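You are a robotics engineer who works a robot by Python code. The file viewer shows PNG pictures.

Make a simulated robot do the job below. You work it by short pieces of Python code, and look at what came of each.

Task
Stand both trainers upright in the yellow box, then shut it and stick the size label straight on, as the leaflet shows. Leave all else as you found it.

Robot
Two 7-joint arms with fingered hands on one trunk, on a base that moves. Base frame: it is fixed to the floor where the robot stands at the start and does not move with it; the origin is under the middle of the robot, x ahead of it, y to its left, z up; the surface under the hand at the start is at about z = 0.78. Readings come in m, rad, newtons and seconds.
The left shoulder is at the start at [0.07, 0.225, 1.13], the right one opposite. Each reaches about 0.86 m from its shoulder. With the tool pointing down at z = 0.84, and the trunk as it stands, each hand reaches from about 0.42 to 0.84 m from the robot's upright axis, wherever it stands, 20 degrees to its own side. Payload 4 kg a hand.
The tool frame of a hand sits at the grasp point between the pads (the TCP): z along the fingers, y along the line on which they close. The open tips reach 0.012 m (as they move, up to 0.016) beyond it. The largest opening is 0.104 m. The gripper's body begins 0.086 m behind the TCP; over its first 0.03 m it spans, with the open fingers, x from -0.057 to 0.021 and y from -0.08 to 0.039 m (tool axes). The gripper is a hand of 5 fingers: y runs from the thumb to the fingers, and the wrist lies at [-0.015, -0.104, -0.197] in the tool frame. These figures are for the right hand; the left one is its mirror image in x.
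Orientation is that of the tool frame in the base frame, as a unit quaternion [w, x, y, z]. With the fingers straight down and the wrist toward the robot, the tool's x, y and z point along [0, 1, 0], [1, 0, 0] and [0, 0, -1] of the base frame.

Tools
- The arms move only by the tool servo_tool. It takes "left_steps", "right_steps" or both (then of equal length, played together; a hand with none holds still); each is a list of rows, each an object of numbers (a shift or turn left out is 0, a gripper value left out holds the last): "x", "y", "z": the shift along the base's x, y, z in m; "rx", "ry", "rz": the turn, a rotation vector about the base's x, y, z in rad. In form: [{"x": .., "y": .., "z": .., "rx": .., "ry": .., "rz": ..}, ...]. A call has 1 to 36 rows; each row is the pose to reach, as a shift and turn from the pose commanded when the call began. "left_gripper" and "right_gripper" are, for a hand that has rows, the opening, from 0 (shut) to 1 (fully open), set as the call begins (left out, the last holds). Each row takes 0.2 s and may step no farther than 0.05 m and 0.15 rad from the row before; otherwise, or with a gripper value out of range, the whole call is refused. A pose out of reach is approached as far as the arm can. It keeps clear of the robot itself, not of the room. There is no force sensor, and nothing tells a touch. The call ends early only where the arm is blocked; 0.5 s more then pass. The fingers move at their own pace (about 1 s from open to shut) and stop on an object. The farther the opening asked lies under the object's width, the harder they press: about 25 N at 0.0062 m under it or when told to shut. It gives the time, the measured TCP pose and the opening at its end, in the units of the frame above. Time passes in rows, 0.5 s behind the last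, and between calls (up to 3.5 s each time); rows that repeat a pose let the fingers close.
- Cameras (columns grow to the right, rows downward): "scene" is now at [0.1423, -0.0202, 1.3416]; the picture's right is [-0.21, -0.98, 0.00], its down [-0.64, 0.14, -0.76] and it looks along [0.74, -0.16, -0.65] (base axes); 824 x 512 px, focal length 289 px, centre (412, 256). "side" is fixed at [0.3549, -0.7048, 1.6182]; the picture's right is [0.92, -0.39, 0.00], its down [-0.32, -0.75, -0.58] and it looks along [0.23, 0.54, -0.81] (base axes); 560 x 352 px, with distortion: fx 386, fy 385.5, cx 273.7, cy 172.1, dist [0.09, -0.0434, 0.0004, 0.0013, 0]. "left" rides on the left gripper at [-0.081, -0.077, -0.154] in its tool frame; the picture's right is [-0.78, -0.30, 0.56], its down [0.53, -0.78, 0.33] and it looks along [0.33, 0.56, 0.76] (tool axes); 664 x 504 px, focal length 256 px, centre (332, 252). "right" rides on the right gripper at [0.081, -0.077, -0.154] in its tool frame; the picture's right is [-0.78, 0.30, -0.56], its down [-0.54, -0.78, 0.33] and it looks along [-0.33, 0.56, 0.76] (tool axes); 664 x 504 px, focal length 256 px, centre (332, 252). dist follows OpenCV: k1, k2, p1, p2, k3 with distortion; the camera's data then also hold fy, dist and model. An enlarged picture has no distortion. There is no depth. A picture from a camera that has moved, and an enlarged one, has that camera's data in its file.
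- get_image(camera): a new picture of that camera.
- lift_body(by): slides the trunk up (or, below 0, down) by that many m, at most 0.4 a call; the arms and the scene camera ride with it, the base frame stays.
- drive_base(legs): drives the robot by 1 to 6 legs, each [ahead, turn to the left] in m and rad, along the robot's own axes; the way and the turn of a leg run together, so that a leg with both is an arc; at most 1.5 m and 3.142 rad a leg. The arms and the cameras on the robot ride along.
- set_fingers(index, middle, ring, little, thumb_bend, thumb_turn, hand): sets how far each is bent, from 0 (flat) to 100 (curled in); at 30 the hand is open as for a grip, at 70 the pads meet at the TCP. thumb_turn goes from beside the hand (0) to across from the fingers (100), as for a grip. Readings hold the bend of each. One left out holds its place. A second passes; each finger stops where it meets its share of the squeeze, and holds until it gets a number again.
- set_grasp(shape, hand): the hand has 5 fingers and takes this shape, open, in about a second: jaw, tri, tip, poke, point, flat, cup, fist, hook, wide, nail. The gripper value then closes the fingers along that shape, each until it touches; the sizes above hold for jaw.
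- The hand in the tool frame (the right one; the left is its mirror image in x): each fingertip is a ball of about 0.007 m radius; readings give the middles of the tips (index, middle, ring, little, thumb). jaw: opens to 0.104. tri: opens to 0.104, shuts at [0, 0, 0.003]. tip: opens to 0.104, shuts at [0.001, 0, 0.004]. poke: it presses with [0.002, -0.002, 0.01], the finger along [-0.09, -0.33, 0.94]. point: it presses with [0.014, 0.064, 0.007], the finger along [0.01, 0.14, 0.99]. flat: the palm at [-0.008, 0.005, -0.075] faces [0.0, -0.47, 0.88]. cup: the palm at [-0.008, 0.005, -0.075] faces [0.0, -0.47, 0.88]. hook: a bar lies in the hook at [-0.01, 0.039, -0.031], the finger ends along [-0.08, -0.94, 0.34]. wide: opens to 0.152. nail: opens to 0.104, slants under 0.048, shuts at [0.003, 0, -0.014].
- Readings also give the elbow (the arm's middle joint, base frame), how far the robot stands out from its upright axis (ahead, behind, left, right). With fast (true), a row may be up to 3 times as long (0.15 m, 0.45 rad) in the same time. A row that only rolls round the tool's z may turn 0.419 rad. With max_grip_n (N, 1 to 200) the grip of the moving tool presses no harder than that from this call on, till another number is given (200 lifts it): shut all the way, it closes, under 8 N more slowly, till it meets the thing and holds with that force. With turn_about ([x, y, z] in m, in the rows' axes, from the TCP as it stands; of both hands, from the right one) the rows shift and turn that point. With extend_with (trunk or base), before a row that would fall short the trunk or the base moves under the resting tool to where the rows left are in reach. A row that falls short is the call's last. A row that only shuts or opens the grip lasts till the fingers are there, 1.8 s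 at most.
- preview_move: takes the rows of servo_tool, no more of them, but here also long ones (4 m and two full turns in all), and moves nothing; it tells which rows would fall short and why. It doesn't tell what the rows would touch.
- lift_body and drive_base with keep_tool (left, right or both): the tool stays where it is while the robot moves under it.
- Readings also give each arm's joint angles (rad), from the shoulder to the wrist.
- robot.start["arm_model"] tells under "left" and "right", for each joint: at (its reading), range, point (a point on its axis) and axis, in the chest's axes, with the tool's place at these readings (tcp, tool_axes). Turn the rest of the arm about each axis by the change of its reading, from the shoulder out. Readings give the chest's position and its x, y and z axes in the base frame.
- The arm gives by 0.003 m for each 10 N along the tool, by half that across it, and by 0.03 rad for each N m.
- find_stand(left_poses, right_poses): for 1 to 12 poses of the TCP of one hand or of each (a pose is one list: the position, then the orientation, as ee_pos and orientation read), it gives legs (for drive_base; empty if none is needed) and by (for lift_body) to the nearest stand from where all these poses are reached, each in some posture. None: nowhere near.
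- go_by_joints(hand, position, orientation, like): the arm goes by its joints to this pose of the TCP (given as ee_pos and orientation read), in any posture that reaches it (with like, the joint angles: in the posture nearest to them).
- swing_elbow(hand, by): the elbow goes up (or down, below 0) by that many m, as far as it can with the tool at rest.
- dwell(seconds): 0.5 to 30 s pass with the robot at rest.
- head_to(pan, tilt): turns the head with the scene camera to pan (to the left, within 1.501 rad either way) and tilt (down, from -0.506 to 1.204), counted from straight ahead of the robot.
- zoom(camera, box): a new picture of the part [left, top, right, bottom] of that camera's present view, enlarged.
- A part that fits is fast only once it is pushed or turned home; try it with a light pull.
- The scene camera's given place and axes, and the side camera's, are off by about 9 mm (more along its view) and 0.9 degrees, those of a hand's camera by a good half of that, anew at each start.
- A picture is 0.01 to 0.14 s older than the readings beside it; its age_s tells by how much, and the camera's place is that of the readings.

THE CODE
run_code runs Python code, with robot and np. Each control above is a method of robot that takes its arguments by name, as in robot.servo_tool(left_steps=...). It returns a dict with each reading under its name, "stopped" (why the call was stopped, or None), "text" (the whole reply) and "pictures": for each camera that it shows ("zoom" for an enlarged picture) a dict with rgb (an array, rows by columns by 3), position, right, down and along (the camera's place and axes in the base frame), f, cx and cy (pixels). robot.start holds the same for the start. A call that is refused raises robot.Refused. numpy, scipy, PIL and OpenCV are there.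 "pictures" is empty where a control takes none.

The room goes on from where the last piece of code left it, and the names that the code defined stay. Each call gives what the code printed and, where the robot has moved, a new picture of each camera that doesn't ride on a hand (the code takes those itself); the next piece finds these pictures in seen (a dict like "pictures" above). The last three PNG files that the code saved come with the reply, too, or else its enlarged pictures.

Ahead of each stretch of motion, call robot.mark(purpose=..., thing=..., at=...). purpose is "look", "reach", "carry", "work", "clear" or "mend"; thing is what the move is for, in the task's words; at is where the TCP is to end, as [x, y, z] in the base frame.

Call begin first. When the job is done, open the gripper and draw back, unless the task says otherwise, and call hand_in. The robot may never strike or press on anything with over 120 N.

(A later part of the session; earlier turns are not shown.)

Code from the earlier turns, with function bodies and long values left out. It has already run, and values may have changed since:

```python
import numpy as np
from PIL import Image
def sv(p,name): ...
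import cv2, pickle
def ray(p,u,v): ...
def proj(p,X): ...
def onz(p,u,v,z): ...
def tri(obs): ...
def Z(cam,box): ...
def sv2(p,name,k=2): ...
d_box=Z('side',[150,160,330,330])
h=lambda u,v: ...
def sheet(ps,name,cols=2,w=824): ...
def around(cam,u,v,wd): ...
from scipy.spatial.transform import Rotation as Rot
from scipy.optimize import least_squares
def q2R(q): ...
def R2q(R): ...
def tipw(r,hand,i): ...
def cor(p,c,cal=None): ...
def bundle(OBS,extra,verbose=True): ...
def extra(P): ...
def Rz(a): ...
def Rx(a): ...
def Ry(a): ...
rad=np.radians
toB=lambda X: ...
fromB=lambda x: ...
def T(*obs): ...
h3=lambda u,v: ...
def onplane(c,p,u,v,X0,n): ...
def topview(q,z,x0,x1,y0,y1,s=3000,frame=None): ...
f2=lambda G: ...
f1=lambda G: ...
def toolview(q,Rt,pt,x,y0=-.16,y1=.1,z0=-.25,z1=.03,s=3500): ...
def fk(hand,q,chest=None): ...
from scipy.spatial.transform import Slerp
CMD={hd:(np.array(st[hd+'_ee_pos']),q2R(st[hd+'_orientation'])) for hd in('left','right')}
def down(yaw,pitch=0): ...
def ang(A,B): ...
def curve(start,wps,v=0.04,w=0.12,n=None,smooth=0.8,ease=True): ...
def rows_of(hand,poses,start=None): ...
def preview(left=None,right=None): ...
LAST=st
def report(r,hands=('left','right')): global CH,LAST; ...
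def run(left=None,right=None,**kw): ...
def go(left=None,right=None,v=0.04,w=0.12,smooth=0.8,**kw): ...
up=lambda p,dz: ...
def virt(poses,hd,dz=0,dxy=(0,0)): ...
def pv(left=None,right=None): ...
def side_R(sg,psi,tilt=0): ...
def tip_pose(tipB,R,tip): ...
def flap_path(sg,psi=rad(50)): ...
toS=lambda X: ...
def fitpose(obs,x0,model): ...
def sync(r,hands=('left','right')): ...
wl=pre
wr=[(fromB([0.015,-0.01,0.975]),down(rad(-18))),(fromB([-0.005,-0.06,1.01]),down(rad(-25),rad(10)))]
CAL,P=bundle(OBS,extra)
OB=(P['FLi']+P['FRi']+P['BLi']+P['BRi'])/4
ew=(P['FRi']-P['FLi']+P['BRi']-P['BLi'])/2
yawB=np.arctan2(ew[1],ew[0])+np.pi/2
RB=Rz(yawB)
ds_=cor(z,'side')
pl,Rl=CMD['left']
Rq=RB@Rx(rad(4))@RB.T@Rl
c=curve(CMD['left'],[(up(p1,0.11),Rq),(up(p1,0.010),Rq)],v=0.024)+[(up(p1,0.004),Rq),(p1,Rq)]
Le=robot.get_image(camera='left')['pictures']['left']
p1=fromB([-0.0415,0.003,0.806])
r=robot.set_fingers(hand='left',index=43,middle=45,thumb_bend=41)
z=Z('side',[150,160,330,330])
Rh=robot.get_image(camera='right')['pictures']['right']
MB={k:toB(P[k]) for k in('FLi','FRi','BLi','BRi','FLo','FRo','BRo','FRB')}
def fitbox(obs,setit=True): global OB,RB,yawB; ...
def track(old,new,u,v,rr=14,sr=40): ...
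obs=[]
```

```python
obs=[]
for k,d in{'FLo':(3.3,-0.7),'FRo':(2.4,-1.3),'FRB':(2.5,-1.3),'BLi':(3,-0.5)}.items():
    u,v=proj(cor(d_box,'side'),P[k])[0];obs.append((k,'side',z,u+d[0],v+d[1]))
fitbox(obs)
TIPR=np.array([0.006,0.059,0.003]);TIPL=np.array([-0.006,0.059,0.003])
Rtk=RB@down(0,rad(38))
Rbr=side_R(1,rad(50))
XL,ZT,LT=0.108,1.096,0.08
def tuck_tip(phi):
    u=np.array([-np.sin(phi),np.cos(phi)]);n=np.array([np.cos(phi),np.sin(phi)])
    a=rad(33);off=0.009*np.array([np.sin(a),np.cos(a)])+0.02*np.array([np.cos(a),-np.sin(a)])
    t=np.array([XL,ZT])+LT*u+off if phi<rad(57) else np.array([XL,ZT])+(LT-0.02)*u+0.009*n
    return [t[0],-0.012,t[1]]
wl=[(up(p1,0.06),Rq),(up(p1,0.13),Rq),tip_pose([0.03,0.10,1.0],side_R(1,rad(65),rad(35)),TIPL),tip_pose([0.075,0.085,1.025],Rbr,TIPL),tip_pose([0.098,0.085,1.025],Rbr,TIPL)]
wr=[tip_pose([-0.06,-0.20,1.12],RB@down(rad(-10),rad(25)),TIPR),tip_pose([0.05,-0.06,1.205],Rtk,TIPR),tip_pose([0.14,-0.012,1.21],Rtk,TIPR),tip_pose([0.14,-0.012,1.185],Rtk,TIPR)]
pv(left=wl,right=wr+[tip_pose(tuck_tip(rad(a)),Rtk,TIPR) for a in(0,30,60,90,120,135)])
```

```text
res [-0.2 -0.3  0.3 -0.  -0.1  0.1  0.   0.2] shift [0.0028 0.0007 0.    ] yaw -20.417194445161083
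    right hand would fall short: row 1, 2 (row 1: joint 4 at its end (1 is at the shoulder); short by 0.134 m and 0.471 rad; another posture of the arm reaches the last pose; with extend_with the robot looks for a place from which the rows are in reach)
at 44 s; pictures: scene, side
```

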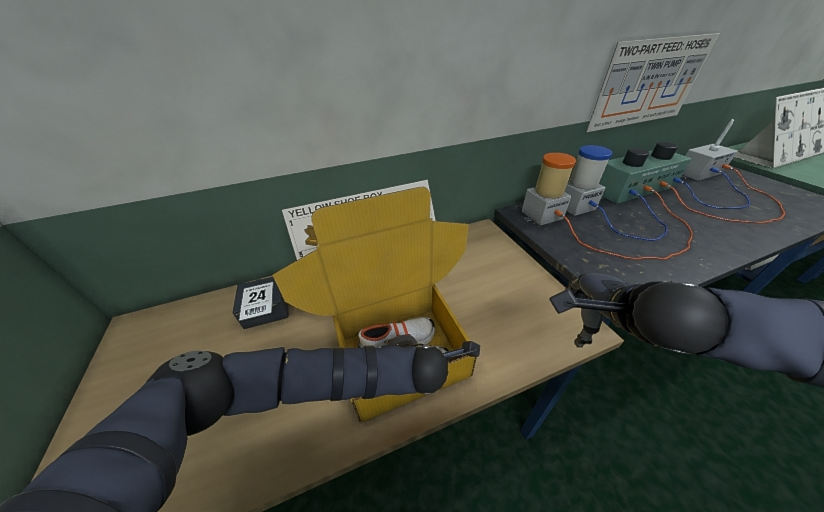

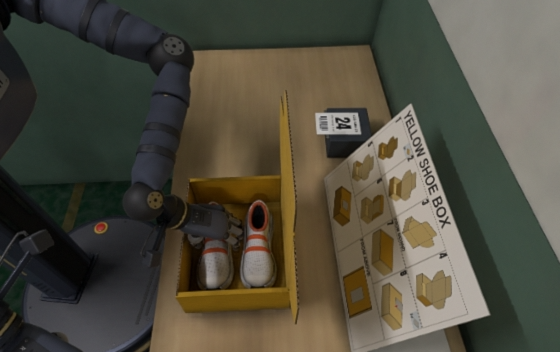

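```python
wl1=[(up(p1,0.135),Rq)]
wr1=[tip_pose([0.0,-0.24,1.06],RB@down(rad(-12),rad(18)),TIPR)]
wl2=[tip_pose([0.03,0.09,1.0],side_R(1,rad(70),rad(40)),TIPL),tip_pose([0.07,0.085,1.025],Rbr,TIPL),tip_pose([0.098,0.085,1.025],Rbr,TIPL)]
wr2=[tip_pose([0.07,-0.09,1.205],Rtk,TIPR),tip_pose([0.138,-0.015,1.215],Rtk,TIPR),tip_pose([0.138,-0.012,1.184],Rtk,TIPR)]
r=pv(left=wl1+wl2,right=wr1+wr2+[tip_pose(tuck_tip(rad(a)),Rtk,TIPR) for a in(0,30,60,90,120,135)])
if 'every row' in r['text']:
    robot.mark(purpose='reach',thing='yellow box lid, front flap',at=wr2[-1][0].tolist())
    r=go(left=wl1,right=wr1,v=0.035,right_gripper=1.0)
    r=go(left=wl2,right=wr2,v=0.03,w=0.12,left_gripper=1.0)
    z=Z('side',[180,90,380,330]); sv2(z,'b.png')
    La=robot.get_image(camera='left')['pictures']['left']; sv2(La,'a.png')
    Ra=robot.get_image(camera='right')['pictures']['right']; sv2(Ra,'c.png')
```

```text
every row is in reach
t 45.9 stopped None chest [-0.0003, -0.0008, 1.2299]
left [ 0.3893 -0.3042  0.9396] box [-0.0465  0.0009  0.9396] err mm [-2.4 -0.4 -1.4] ang 0.004 w 0.0713 q [1.342, 0.051, -1.642, 1.71, 0.686, -1.744, 1.758] elb [0.4495, -0.0016, 1.1536]
right [ 0.2962 -0.5211  1.0448] box [-0.0581 -0.2348  1.0448] err mm [-1.2 -0.4  0.2] ang 0.003 w 0.0981 q [0.997, 1.365, -1.063, 2.297, 0.606, -1.094, 1.155] elb [-0.1421, -0.5483, 1.1951]
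t 50.8 stopped None chest [0.0009, -0.0002, 1.2329]
left [ 0.497  -0.2934  1.0185] box [0.0507 0.0486 1.0185] err mm [-0.4 -0.6 -0.5] ang 0.005 w 0.0969 q [0.307, 0.223, -0.871, 1.873, -0.927, -0.927, 2.749] elb [0.2963, 0.1538, 0.9244]
right [ 0.5105 -0.3684  1.1515] box [ 0.0895 -0.017   1.1515] err mm [0.2 1.  1.5] ang 0.004 w 0.0981 q [1.227, 0.604, -1.134, 2.025, 0.229, -1.297, 1.129] elb [0.099, -0.5147, 1.147]
at 53 s; pictures: scene, side, b.png, a.png, c.png
```

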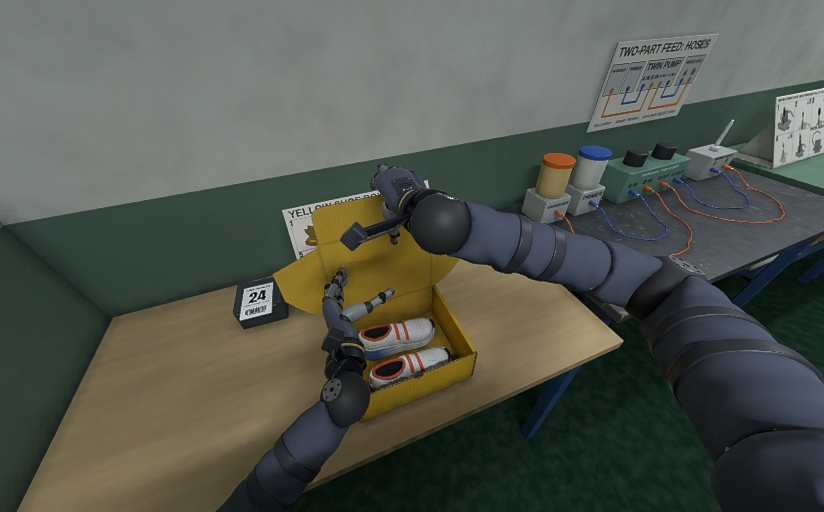

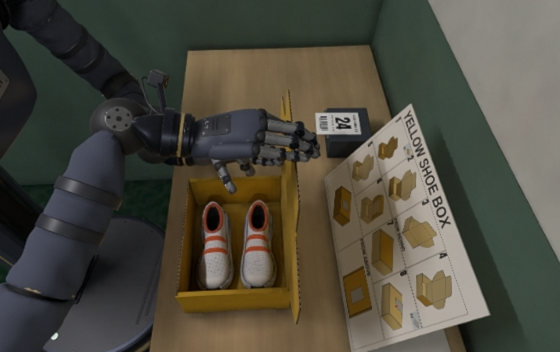

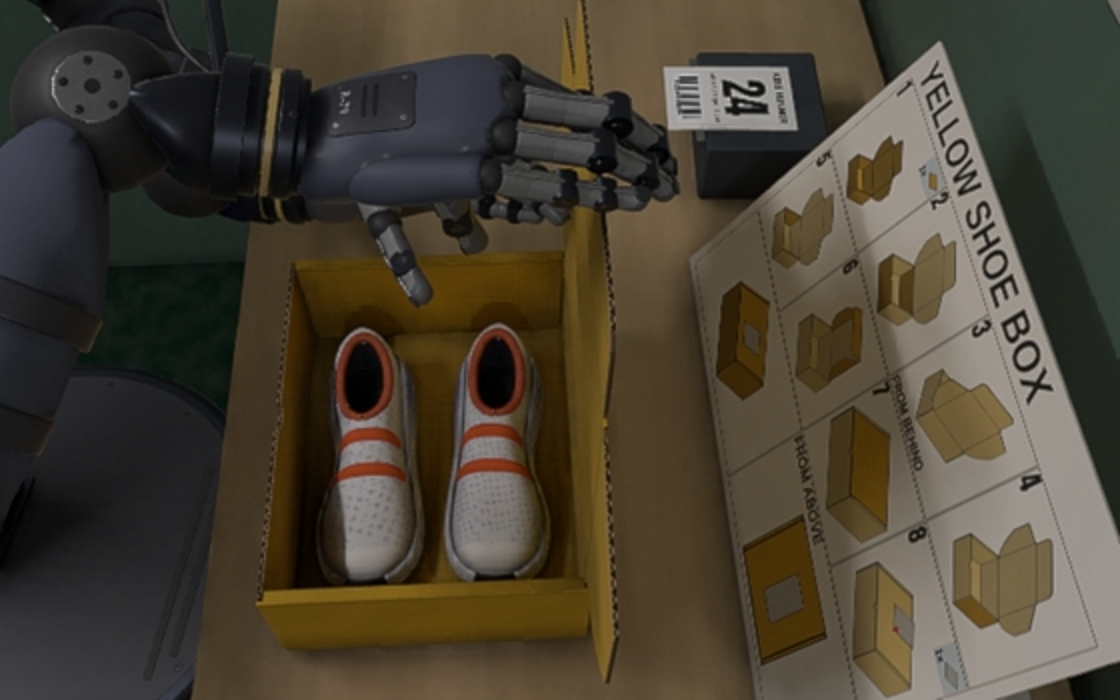

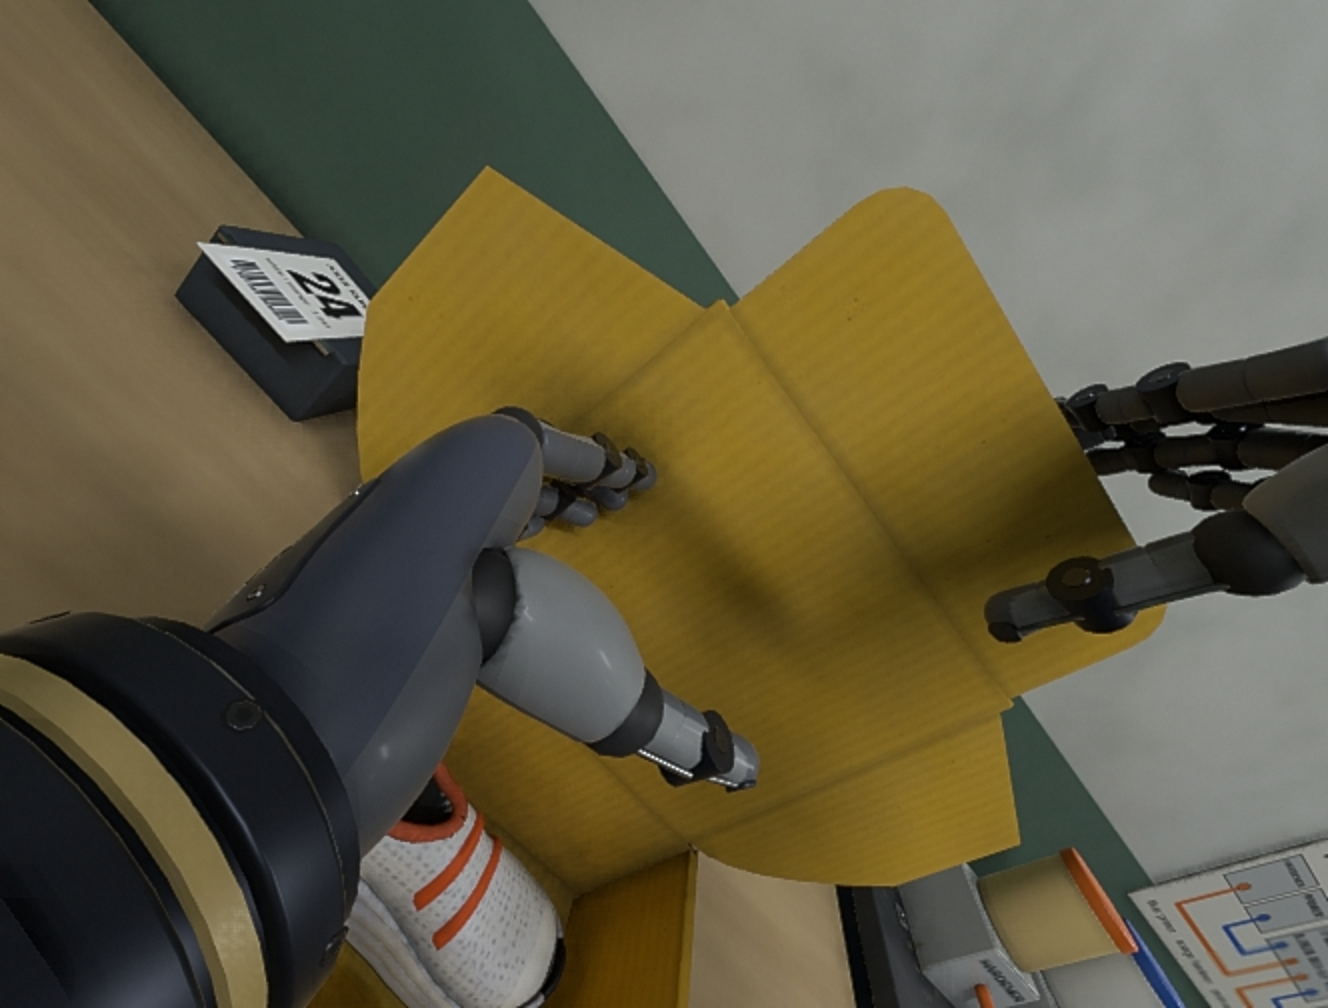

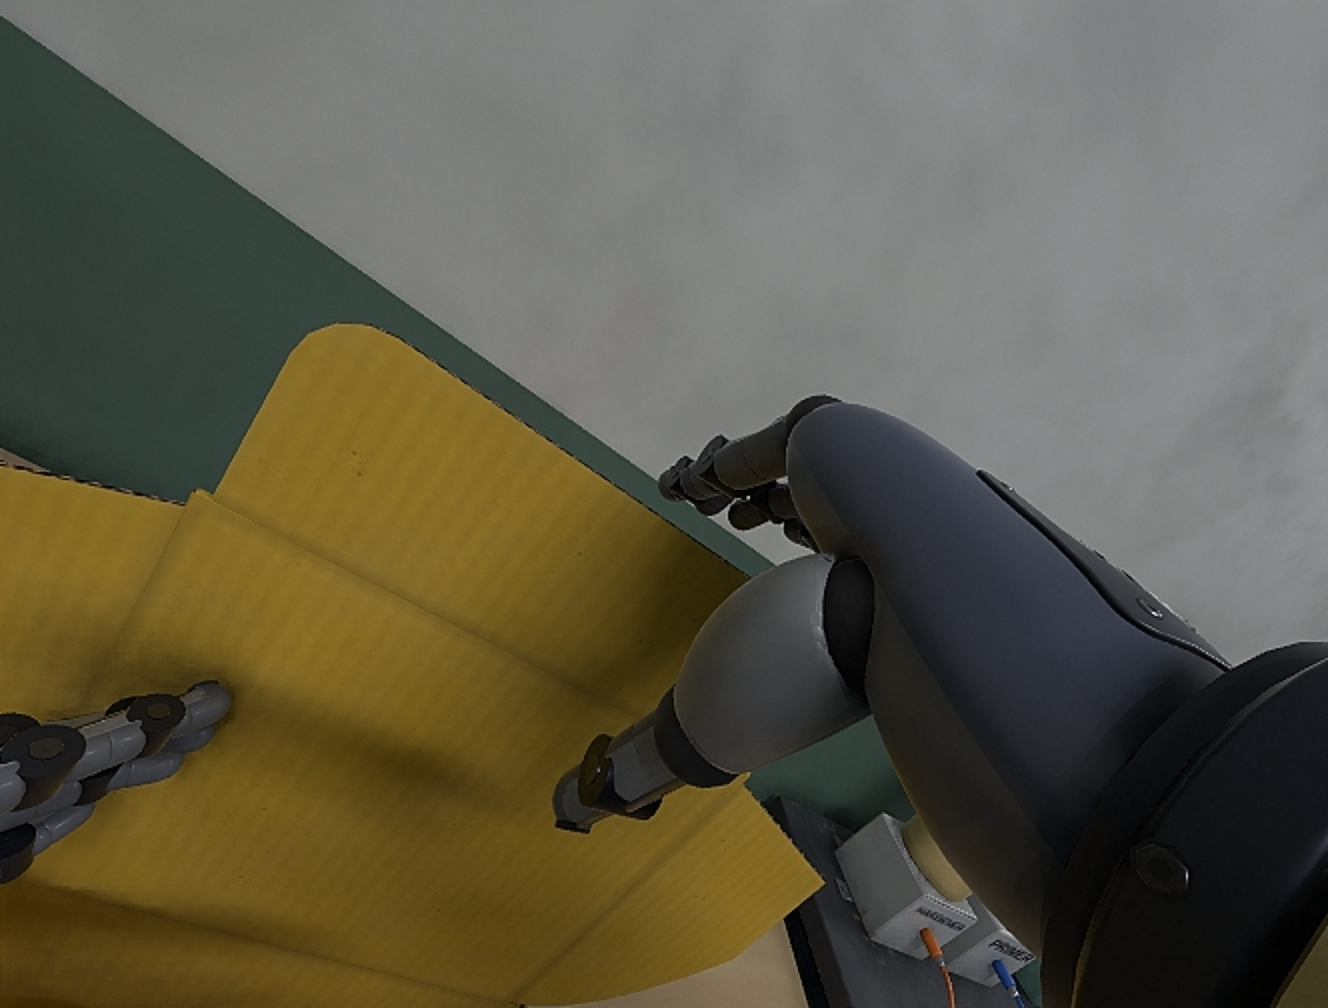

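```python
HX,HZ,LL=0.1065,0.886,0.2095   # lid hinge, lid length
def lidpt(a,t,y,s=0):  # t along lid, s toward inside
    return np.array([HX-t*np.sin(a)-s*np.cos(a),y,HZ+t*np.cos(a)-s*np.sin(a)])
def tuckpt(a,ph,d,y): return lidpt(a,LL+d*np.cos(ph),y,d*np.sin(ph))
def flappt(a,ph,sg,s,t): return lidpt(a,t,sg*(0.122+s*np.cos(ph)),s*np.sin(ph))
FLAP=[(0,0.204),(0.094,0.170),(0.094,0.091),(0.065,0.037),(0.037,0.011),(0.013,0.001),(0,0)]
TUCK=[(0,0.119),(0.058,0.119),(0.074,0.112),(0.08,0.096),(0.08,-0.096),(0.074,-0.112),(0.058,-0.119),(0,-0.119)]
def wire(a,pt_,pl_,pr_):
    Ls=[[lidpt(a,0,.123),lidpt(a,LL,.123),lidpt(a,LL,-.123),lidpt(a,0,-.123),lidpt(a,0,.123)]]
    Ls.append([tuckpt(a,pt_,d,y) for d,y in TUCK])
    Ls.append([flappt(a,pl_,1,s,t) for s,t in FLAP]);Ls.append([flappt(a,pr_,-1,s,t) for s,t in FLAP])
    Ls.append([[.107,.134,.887],[-.108,.134,.887],[-.108,-.134,.887],[.107,-.134,.887],[.107,-.134,.784],[-.108,-.134,.784],[-.108,.134,.784]])
    return Ls
def overlay(p,c,angs,name,k=2):
    im=cv2.resize(p['rgb'],None,fx=k,fy=k,interpolation=cv2.INTER_CUBIC);q=cor(p,c)
    for l in wire(*rad(angs)):
        X=np.array([fromB(x) for x in l])
        for A,B_ in zip(X,X[1:]):
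            if (A-q['position'])@q['along']>0.01 and (B_-q['position'])@q['along']>0.01:
                uv=(proj(q,[A,B_])+.5)*k-.5
                cv2.line(im,tuple(np.round(uv[0]).astype(int).tolist()),tuple(np.round(uv[1]).astype(int).tolist()),(0,255,255),1,cv2.LINE_AA)
    Image.fromarray(im).save(name)
robot.mark(purpose='work',thing='front flap of the yellow box',at=tip_pose(tuck_tip(rad(120)),Rtk,TIPR)[0].tolist())
r=run(right=[tip_pose(tuck_tip(rad(a)),Rtk,TIPR) for a in(5,14,25,37,49,61,72,80)])
print(r['right_bend'],r['left_bend'])
z=Z('side',[180,90,380,330]); overlay(z,'side',[0,80,0,0],'b.png')
La=robot.get_image(camera='left')['pictures']['left']; overlay(La,'left',[0,80,0,0],'a.png')
```

```text
t 55.4 stopped None chest [0.0, -0.0001, 1.2333]
right [ 0.4293 -0.3383  1.0866] box [ 0.0029 -0.0171  1.0866] err mm [1.  0.6 5.3] ang 0.016 w 0.098 q [1.044, 0.726, -1.229, 2.321, -0.002, -1.403, 1.271] elb [0.0452, -0.5197, 1.1064]
[33.0, 30.0, 30.0, 29.0, 33.0, 97.0] [31.0, 30.0, 30.0, 31.0, 35.0, 97.0]
at 57 s; pictures: scene, side, b.png, a.png
```

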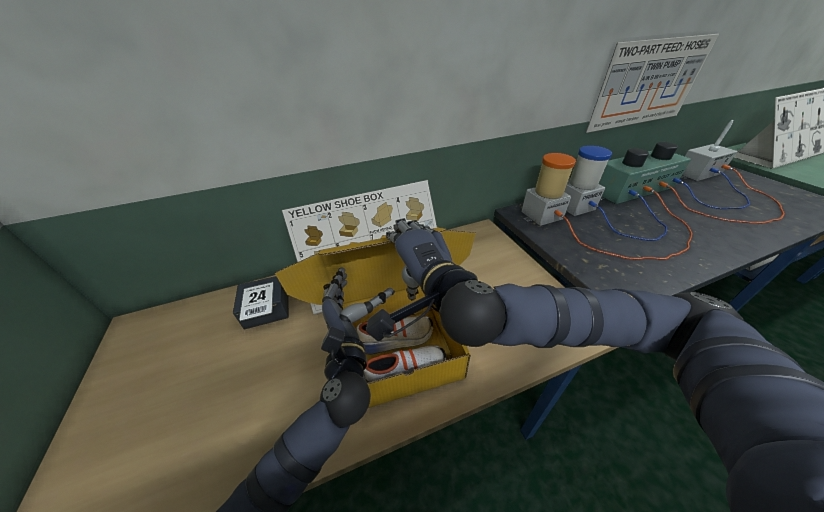

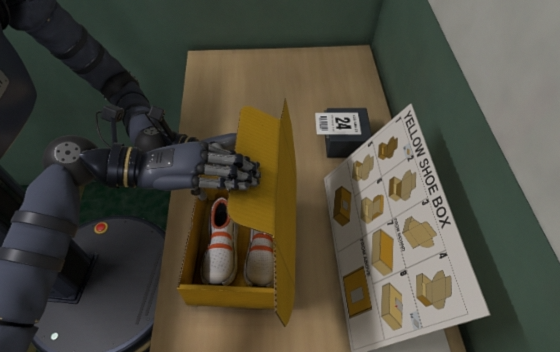

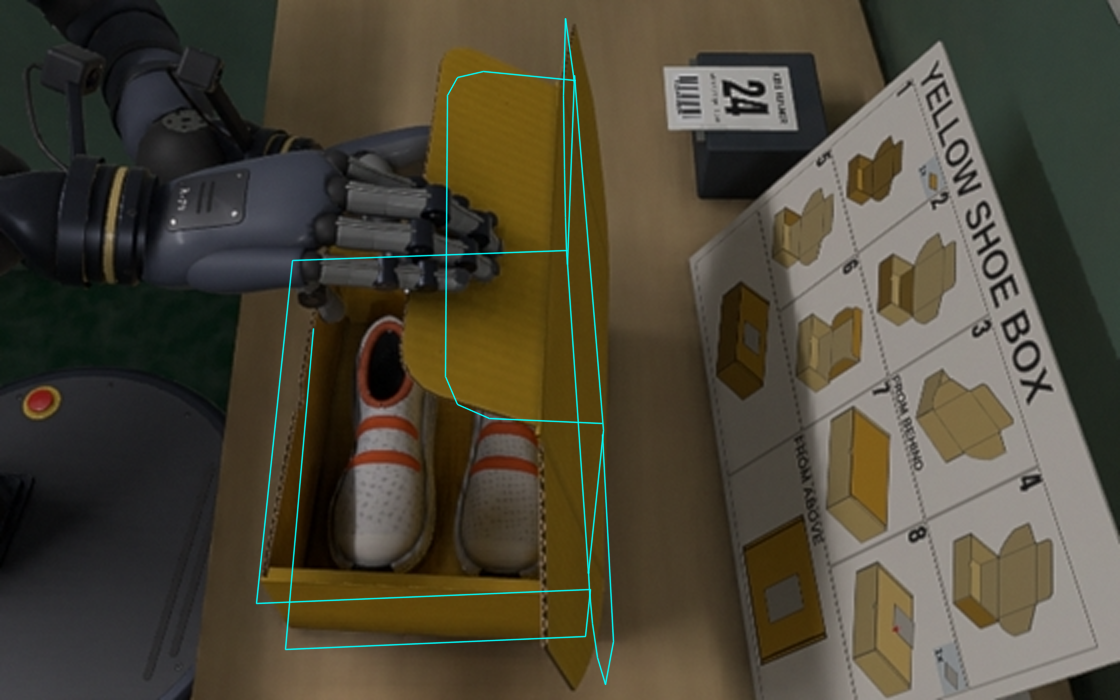

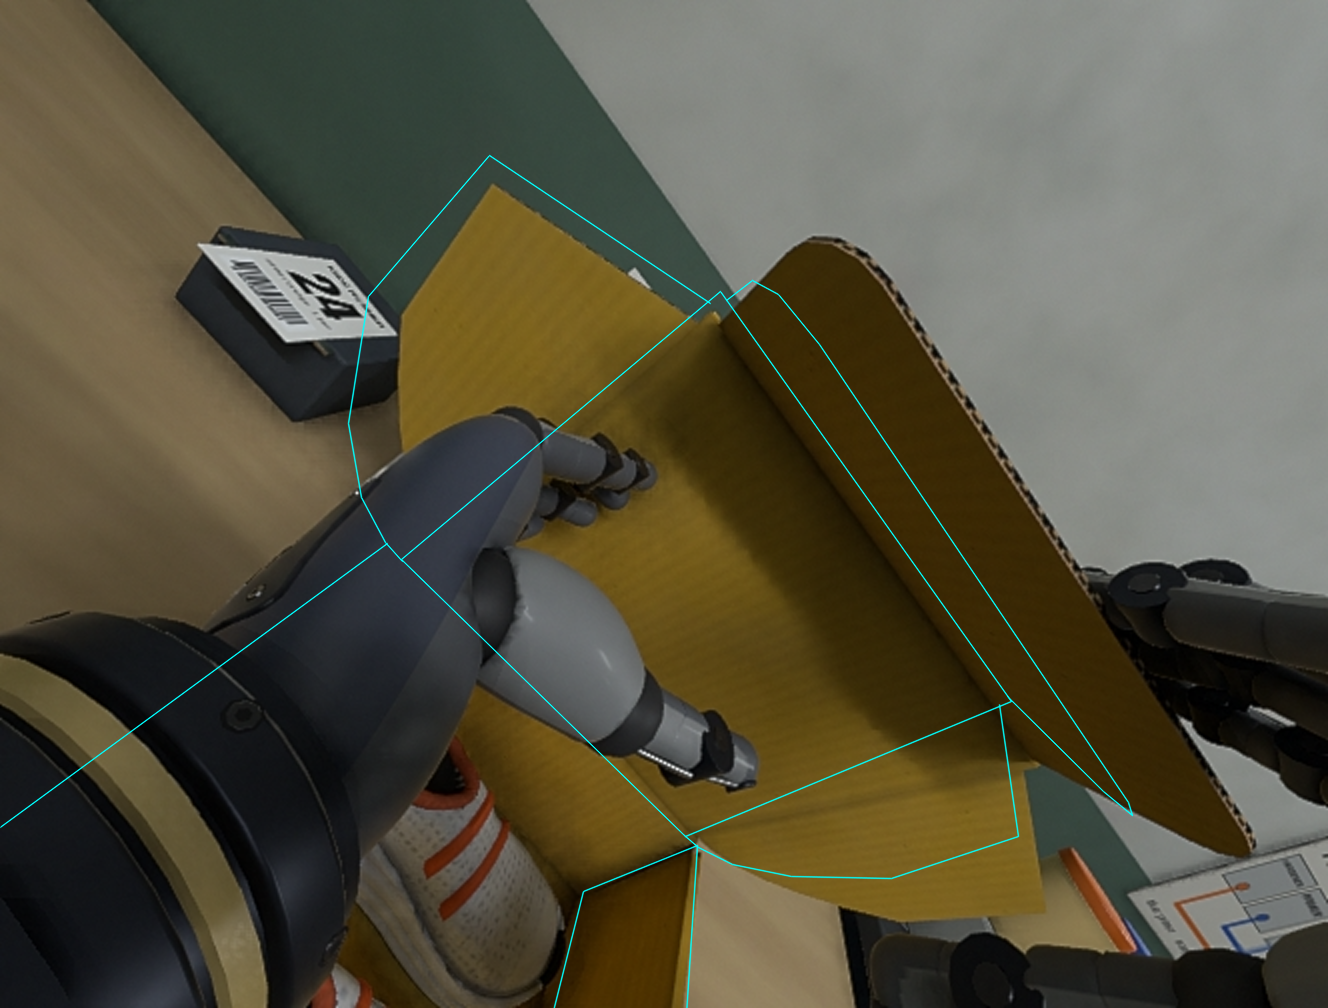

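```python
zs=Z('scene',[260,205,500,420]); sv2(zs,'a.png')
zd=Z('side',[160,90,320,335]); sv2(zd,'b.png',3)
Ra=robot.get_image(camera='right')['pictures']['right']; sv2(Ra,'c.png')
```

```text
at 61 s; pictures: a.png, b.png, c.png
```

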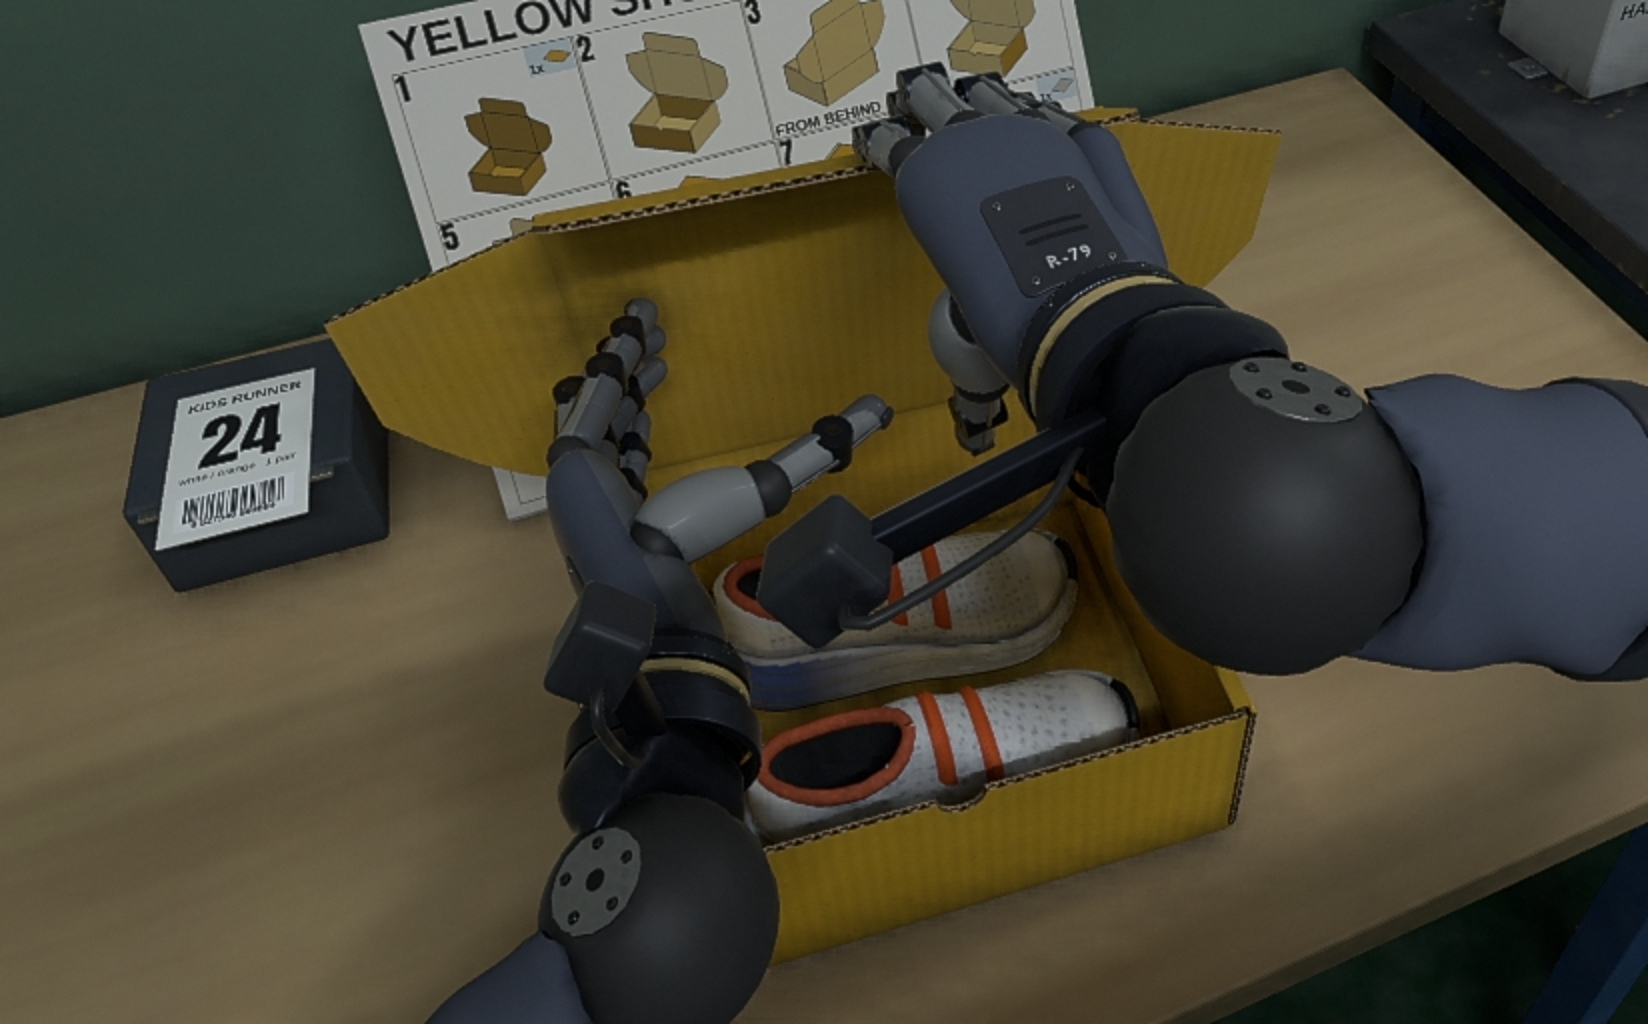

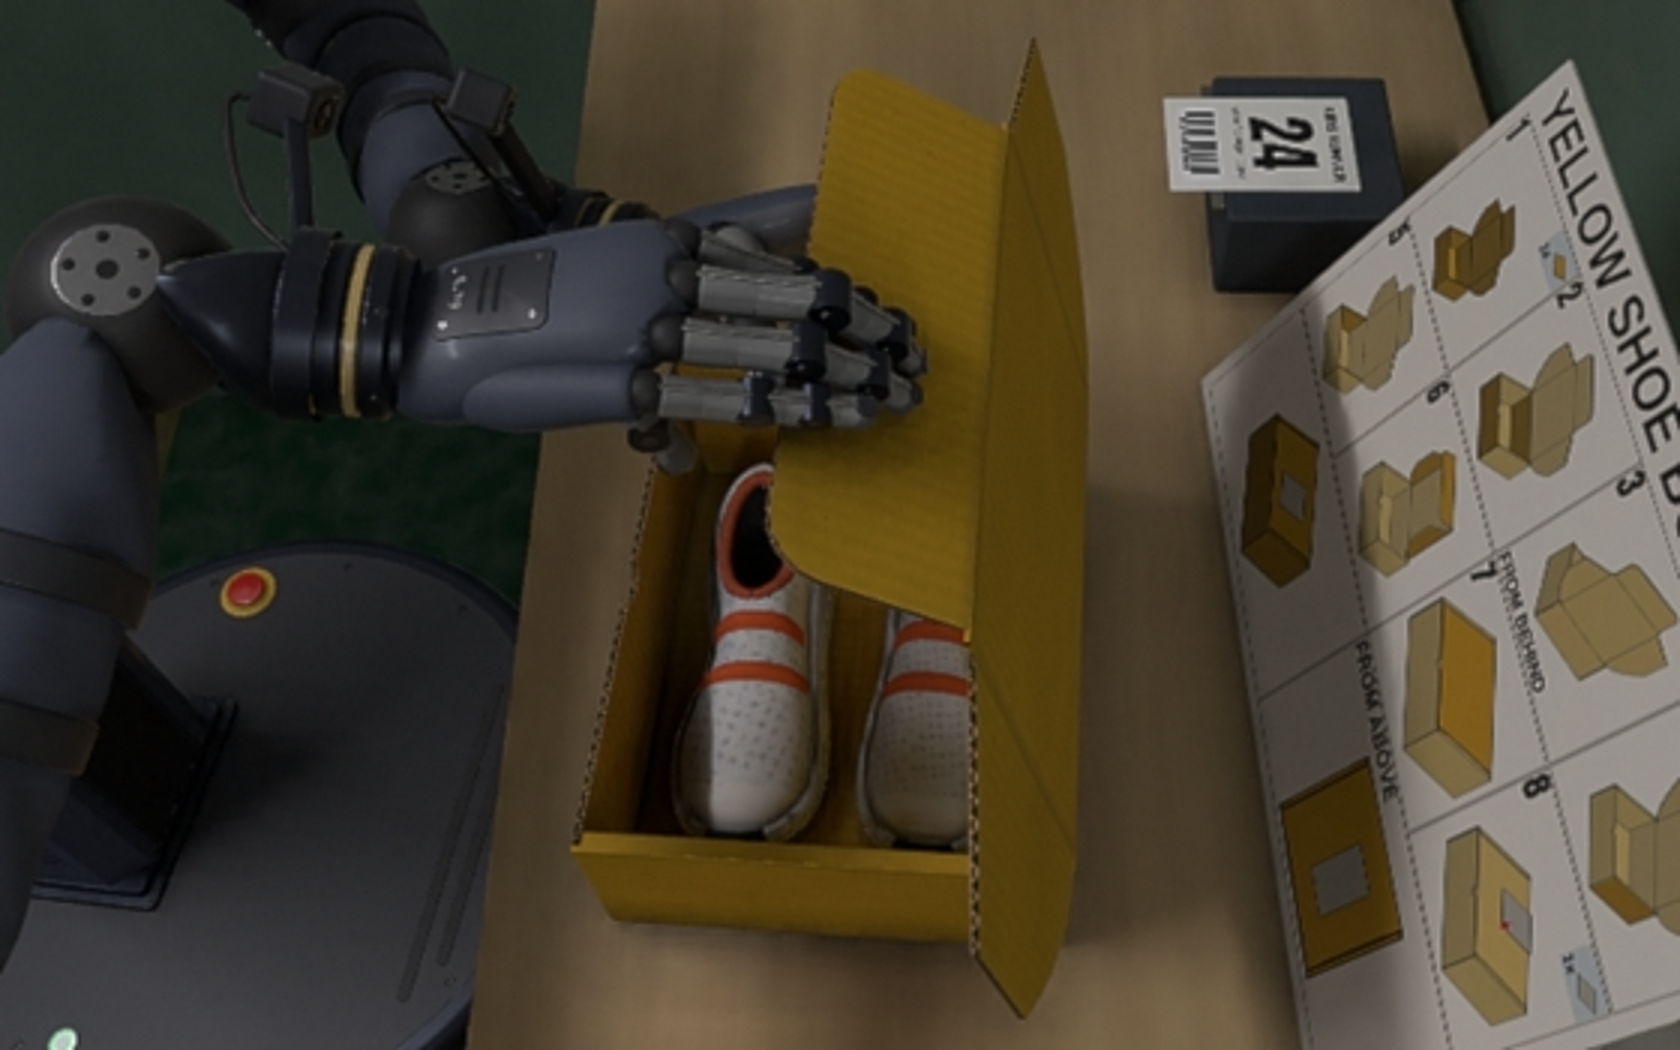

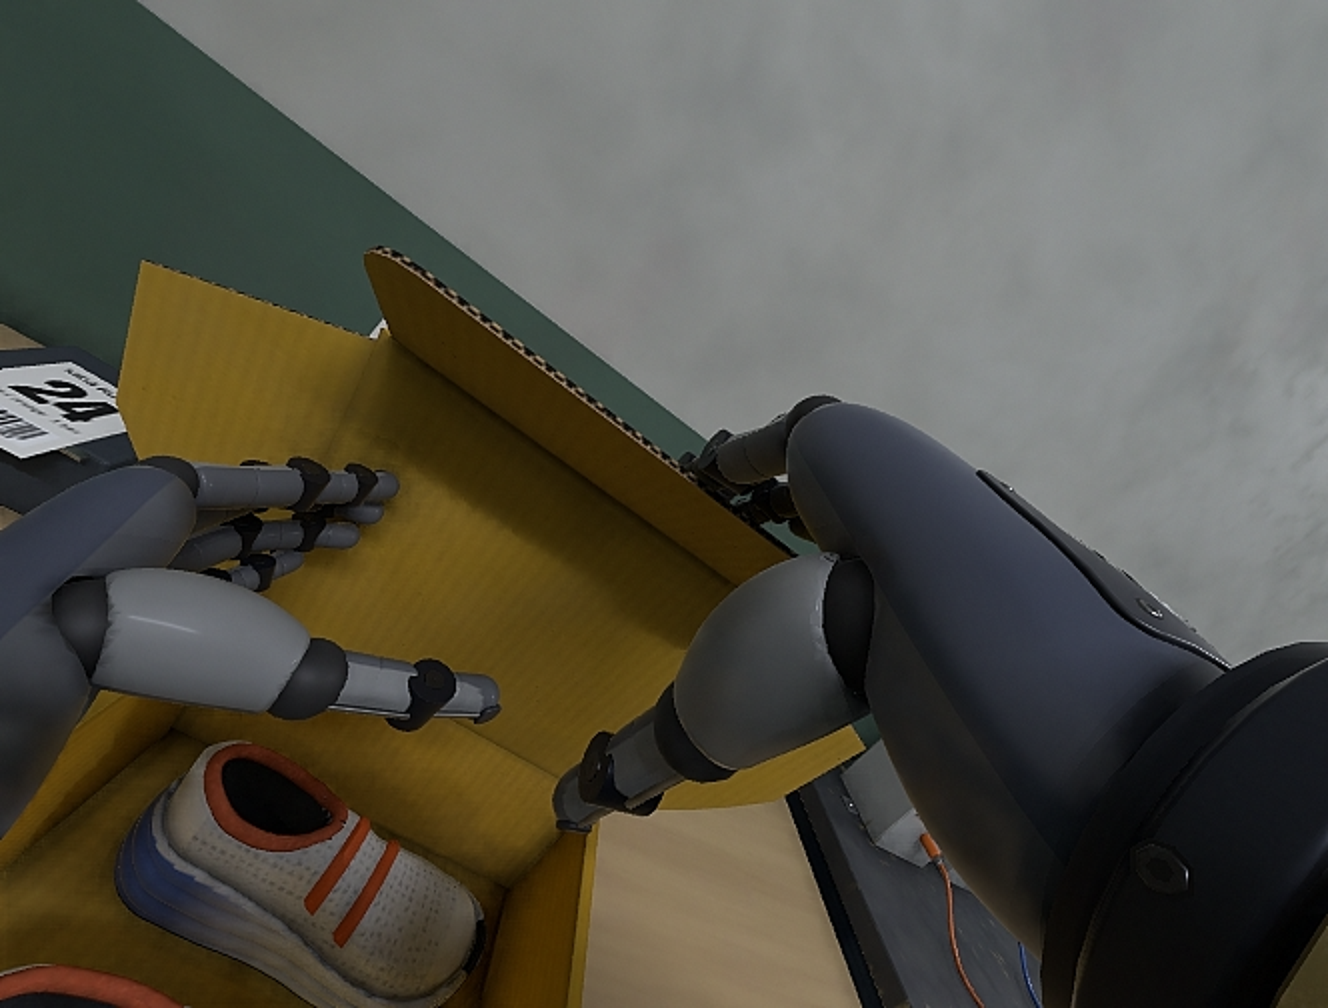

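```python
ANG=np.array([0,0,0,0.])
def mpt(k,a):
    al,pt_,pl_,pr_=a
    if k in MB: return MB[k]
    return {'fLt':lambda:flappt(al,pl_,1,0.094,0.170),'fLl':lambda:flappt(al,pl_,1,0.094,0.091),
            'fRt':lambda:flappt(al,pr_,-1,0.094,0.170),'fRl':lambda:flappt(al,pr_,-1,0.094,0.091),
            'lidL':lambda:lidpt(al,LL,.123),'lidR':lambda:lidpt(al,LL,-.123)}[k]()
def fitstate(obs,a0=None,setit=True):
    global OB,yawB,RB,ANG
    a0=ANG if a0 is None else rad(np.array(a0,float))
    def f(x):
        out=[];Wd=lambda m:np.r_[x[:2],0]+Rz(x[2])@m
        for k,c,p,u,v in obs:
            q=cor(p,c)
            if k in('tuck','crease'):
                d=0.08 if k=='tuck' else 0.0
                A=Wd(tuckpt(x[3],x[4],d,0));e=Rz(x[2])[:,1];n=np.cross(ray(q,u,v),e);n/=np.linalg.norm(n)
                out+=[(A-q['position'])@n*1000]
            else:
                dd=Wd(mpt(k,x[3:]))-q['position'];rr=ray(q,u,v);e=dd-(dd@rr)*rr
                e1=np.cross(rr,q['down']);e1/=np.linalg.norm(e1)
                out+=[e@e1*1000,e@np.cross(rr,e1)*1000]
        return np.array(out+list((x[3:]-a0)*0.5)+list((x[:2]-OB[:2])*5)+[(x[2]-yawB)*1])
    s=least_squares(f,np.r_[OB[:2],yawB,a0],loss='soft_l1',f_scale=1.5)
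    print('res',np.round(s.fun[:-7],1));print('shift',toB(np.r_[s.x[:2],0]),'OB',s.x[:2],'yaw',round(np.degrees(s.x[2]),2),'lid,tuck,L,R',np.round(np.degrees(s.x[3:]),1))
    if setit: OB=np.r_[s.x[:2],0];yawB=s.x[2];RB=Rz(yawB);ANG=s.x[3:]
def O(c,p,k,**pts):
    hh=lambda u,v:((u+.5)/k-.5,(v+.5)/k-.5)
    return [(n.rstrip('_'),c,p,*hh(*uv)) for n,uv in pts.items()]
OB0,yawB0=OB.copy(),yawB
fitstate(O('scene',zs,2,FRo=(1256,712),FRB=(1233,822),fLt=(327,324),fLl=(384,425),fRt=(1280,131),fRl=(1254,236),tuck=(700,198))
 +O('side',zd,3,FRo=(571,849),FRB=(612,919),fLt=(1034,40),fRt=(974,953),fRl=(1023,1018),lidR=(966,638),lidL=(1003,126),tuck=(817,200))
 +O('right',Ra,2,fLt=(142,261),fLl=(116,397),fRt=(863,750),lidL=(385,334),tuck=(560,374))
 +O('left',La,2,fLt=(493,186),fRt=(1044,912),lidL=(714,315),lidR=(1036,765),tuck=(1003,460)),[10,55,0,0])
for hd in('left','right'): print(hd,[toB(tipw(LAST,hd,i)) for i in range(5)])
print('leaflet',toB([0.7053,-0.2239,0.783]),'label',toB(P['lBR']))
```

```text
res [ 1.4  0.3  1.1 -1.1 -0.1  1.1 -0.9  0.9 -3.8 -1.3 -2.  -1.9 -3.4 -0.9 -0.  -2.  -0.9  0.8  1.1 -2.4 -1.6  0.5 -1.1  0.1 -3.3 -1.1  1.3 -0.1  0.7
  2.1  2.7 -1.5  0.6  4.4  1.8  3.1  0.4 -2.4  4.  -2.8  2.3 -1.   3.3 -3.6 -1.1  5. ]
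shift [0.0156 0.0043 0.    ] OB [ 0.4487 -0.3227] yaw -26.46 lid,tuck,L,R [10.9 47.  -0.4 -2.4]
left [array([0.0712, 0.0884, 1.0253]), array([0.0722, 0.0904, 1.0095]), array([0.0698, 0.092 , 0.9918]), array([0.0544, 0.1027, 0.9777]), array([-0.0112,  0.0059,  1.0203])]
right [array([ 0.0336, -0.0112,  1.1175]), array([ 0.039 , -0.028 ,  1.1212]), array([ 0.0384, -0.0452,  1.1236]), array([ 0.0274, -0.0616,  1.1373]), array([-0.0554, -0.0271,  1.0479])]
leaflet [0.1857 0.2028 0.783 ] label [0.1596 0.2951 0.8573]
at 61 s; pictures: none, as the robot has not moved
```

```python
al=rad(10)
CR=lidpt(al,LL,0)[[0,2]]
def ttip(th,s,y=-0.011,n_=0.009):
    u=np.array([-np.sin(th),np.cos(th)]);n=np.array([np.cos(th),np.sin(th)]);t=CR+s*u+n_*n
    return [t[0],y,t[1]]
Rt0=CMD['right'][1];Rt1=RB@down(0,rad(36))
sl=Slerp([0,1],Rot.from_matrix([Rt0,Rt1]))
ths=[76,86,96,106,116,126,133,136]
rr_=[tip_pose(ttip(rad(t),s),sl(min(1,(i+1)/4)).as_matrix(),TIPR) for i,(t,s) in enumerate(zip(ths,[0.045,0.047,0.049,0.05,0.05,0.05,0.05,0.05]))]
print(toB(CMD['right'][0]),[toB(x[0]) for x in rr_])
pl,Rl=CMD['left']
ll_=[(pl+RB@np.array([0.003,0,-0.03])*f,Rl) for f in(0,0.05,0.2,0.45,0.7,0.9,1,1)]
r=pv(left=ll_,right=rr_)
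if 'every row' in r['text']:
    robot.mark(purpose='work',thing='front flap of the yellow box',at=rr_[-1][0].tolist())
    r=run(left=ll_,right=rr_)
def look(angs=None,cams=('side','scene','left')):
    global zs,zd,La,Ra
    a=np.degrees(ANG) if angs is None else angs
    zs=Z('scene',[260,205,500,420]);zd=Z('side',[160,90,320,335])
    La=robot.get_image(camera='left')['pictures']['left'];Ra=robot.get_image(camera='right')['pictures']['right']
    for c,nm in zip(cams,'abc'):
        overlay({'side':zd,'scene':zs,'left':La,'right':Ra}[c],c,a,nm+'.png',3 if c=='side' else 2)
look([10,126,0,0])
```

```text
[-0.0111 -0.0236  1.0813] [array([-0.0194, -0.0208,  1.0784]), array([-0.0247, -0.0196,  1.0715]), array([-0.0286, -0.0183,  1.0635]), array([-0.0299, -0.017 ,  1.0549]), array([-0.0283, -0.017 ,  1.0462]), array([-0.0251, -0.017 ,  1.038 ]), array([-0.0221, -0.017 ,  1.0325]), array([-0.0206, -0.017 ,  1.0303])]
    every row is in reach
t 65.2 stopped None chest [0.0001, -0.0002, 1.2315]
left [ 0.4983 -0.293   0.9886] box [0.0312 0.0487 0.9886] err mm [-1.8  1.1 -0.4] ang 0.004 w 0.0961 q [0.272, 0.213, -0.869, 1.796, -1.018, -0.876, 2.843] elb [0.2872, 0.1585, 0.9217]
right [ 0.4219 -0.3295  1.033 ] box [-0.021 -0.018  1.033] err mm [-0.8 -0.7  2.7] ang 0.012 w 0.1015 q [0.948, 0.651, -1.316, 2.283, -0.166, -1.52, 1.353] elb [0.0555, -0.5034, 1.0769]
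at 67 s; pictures: scene, side, a.png, b.png, c.png
```

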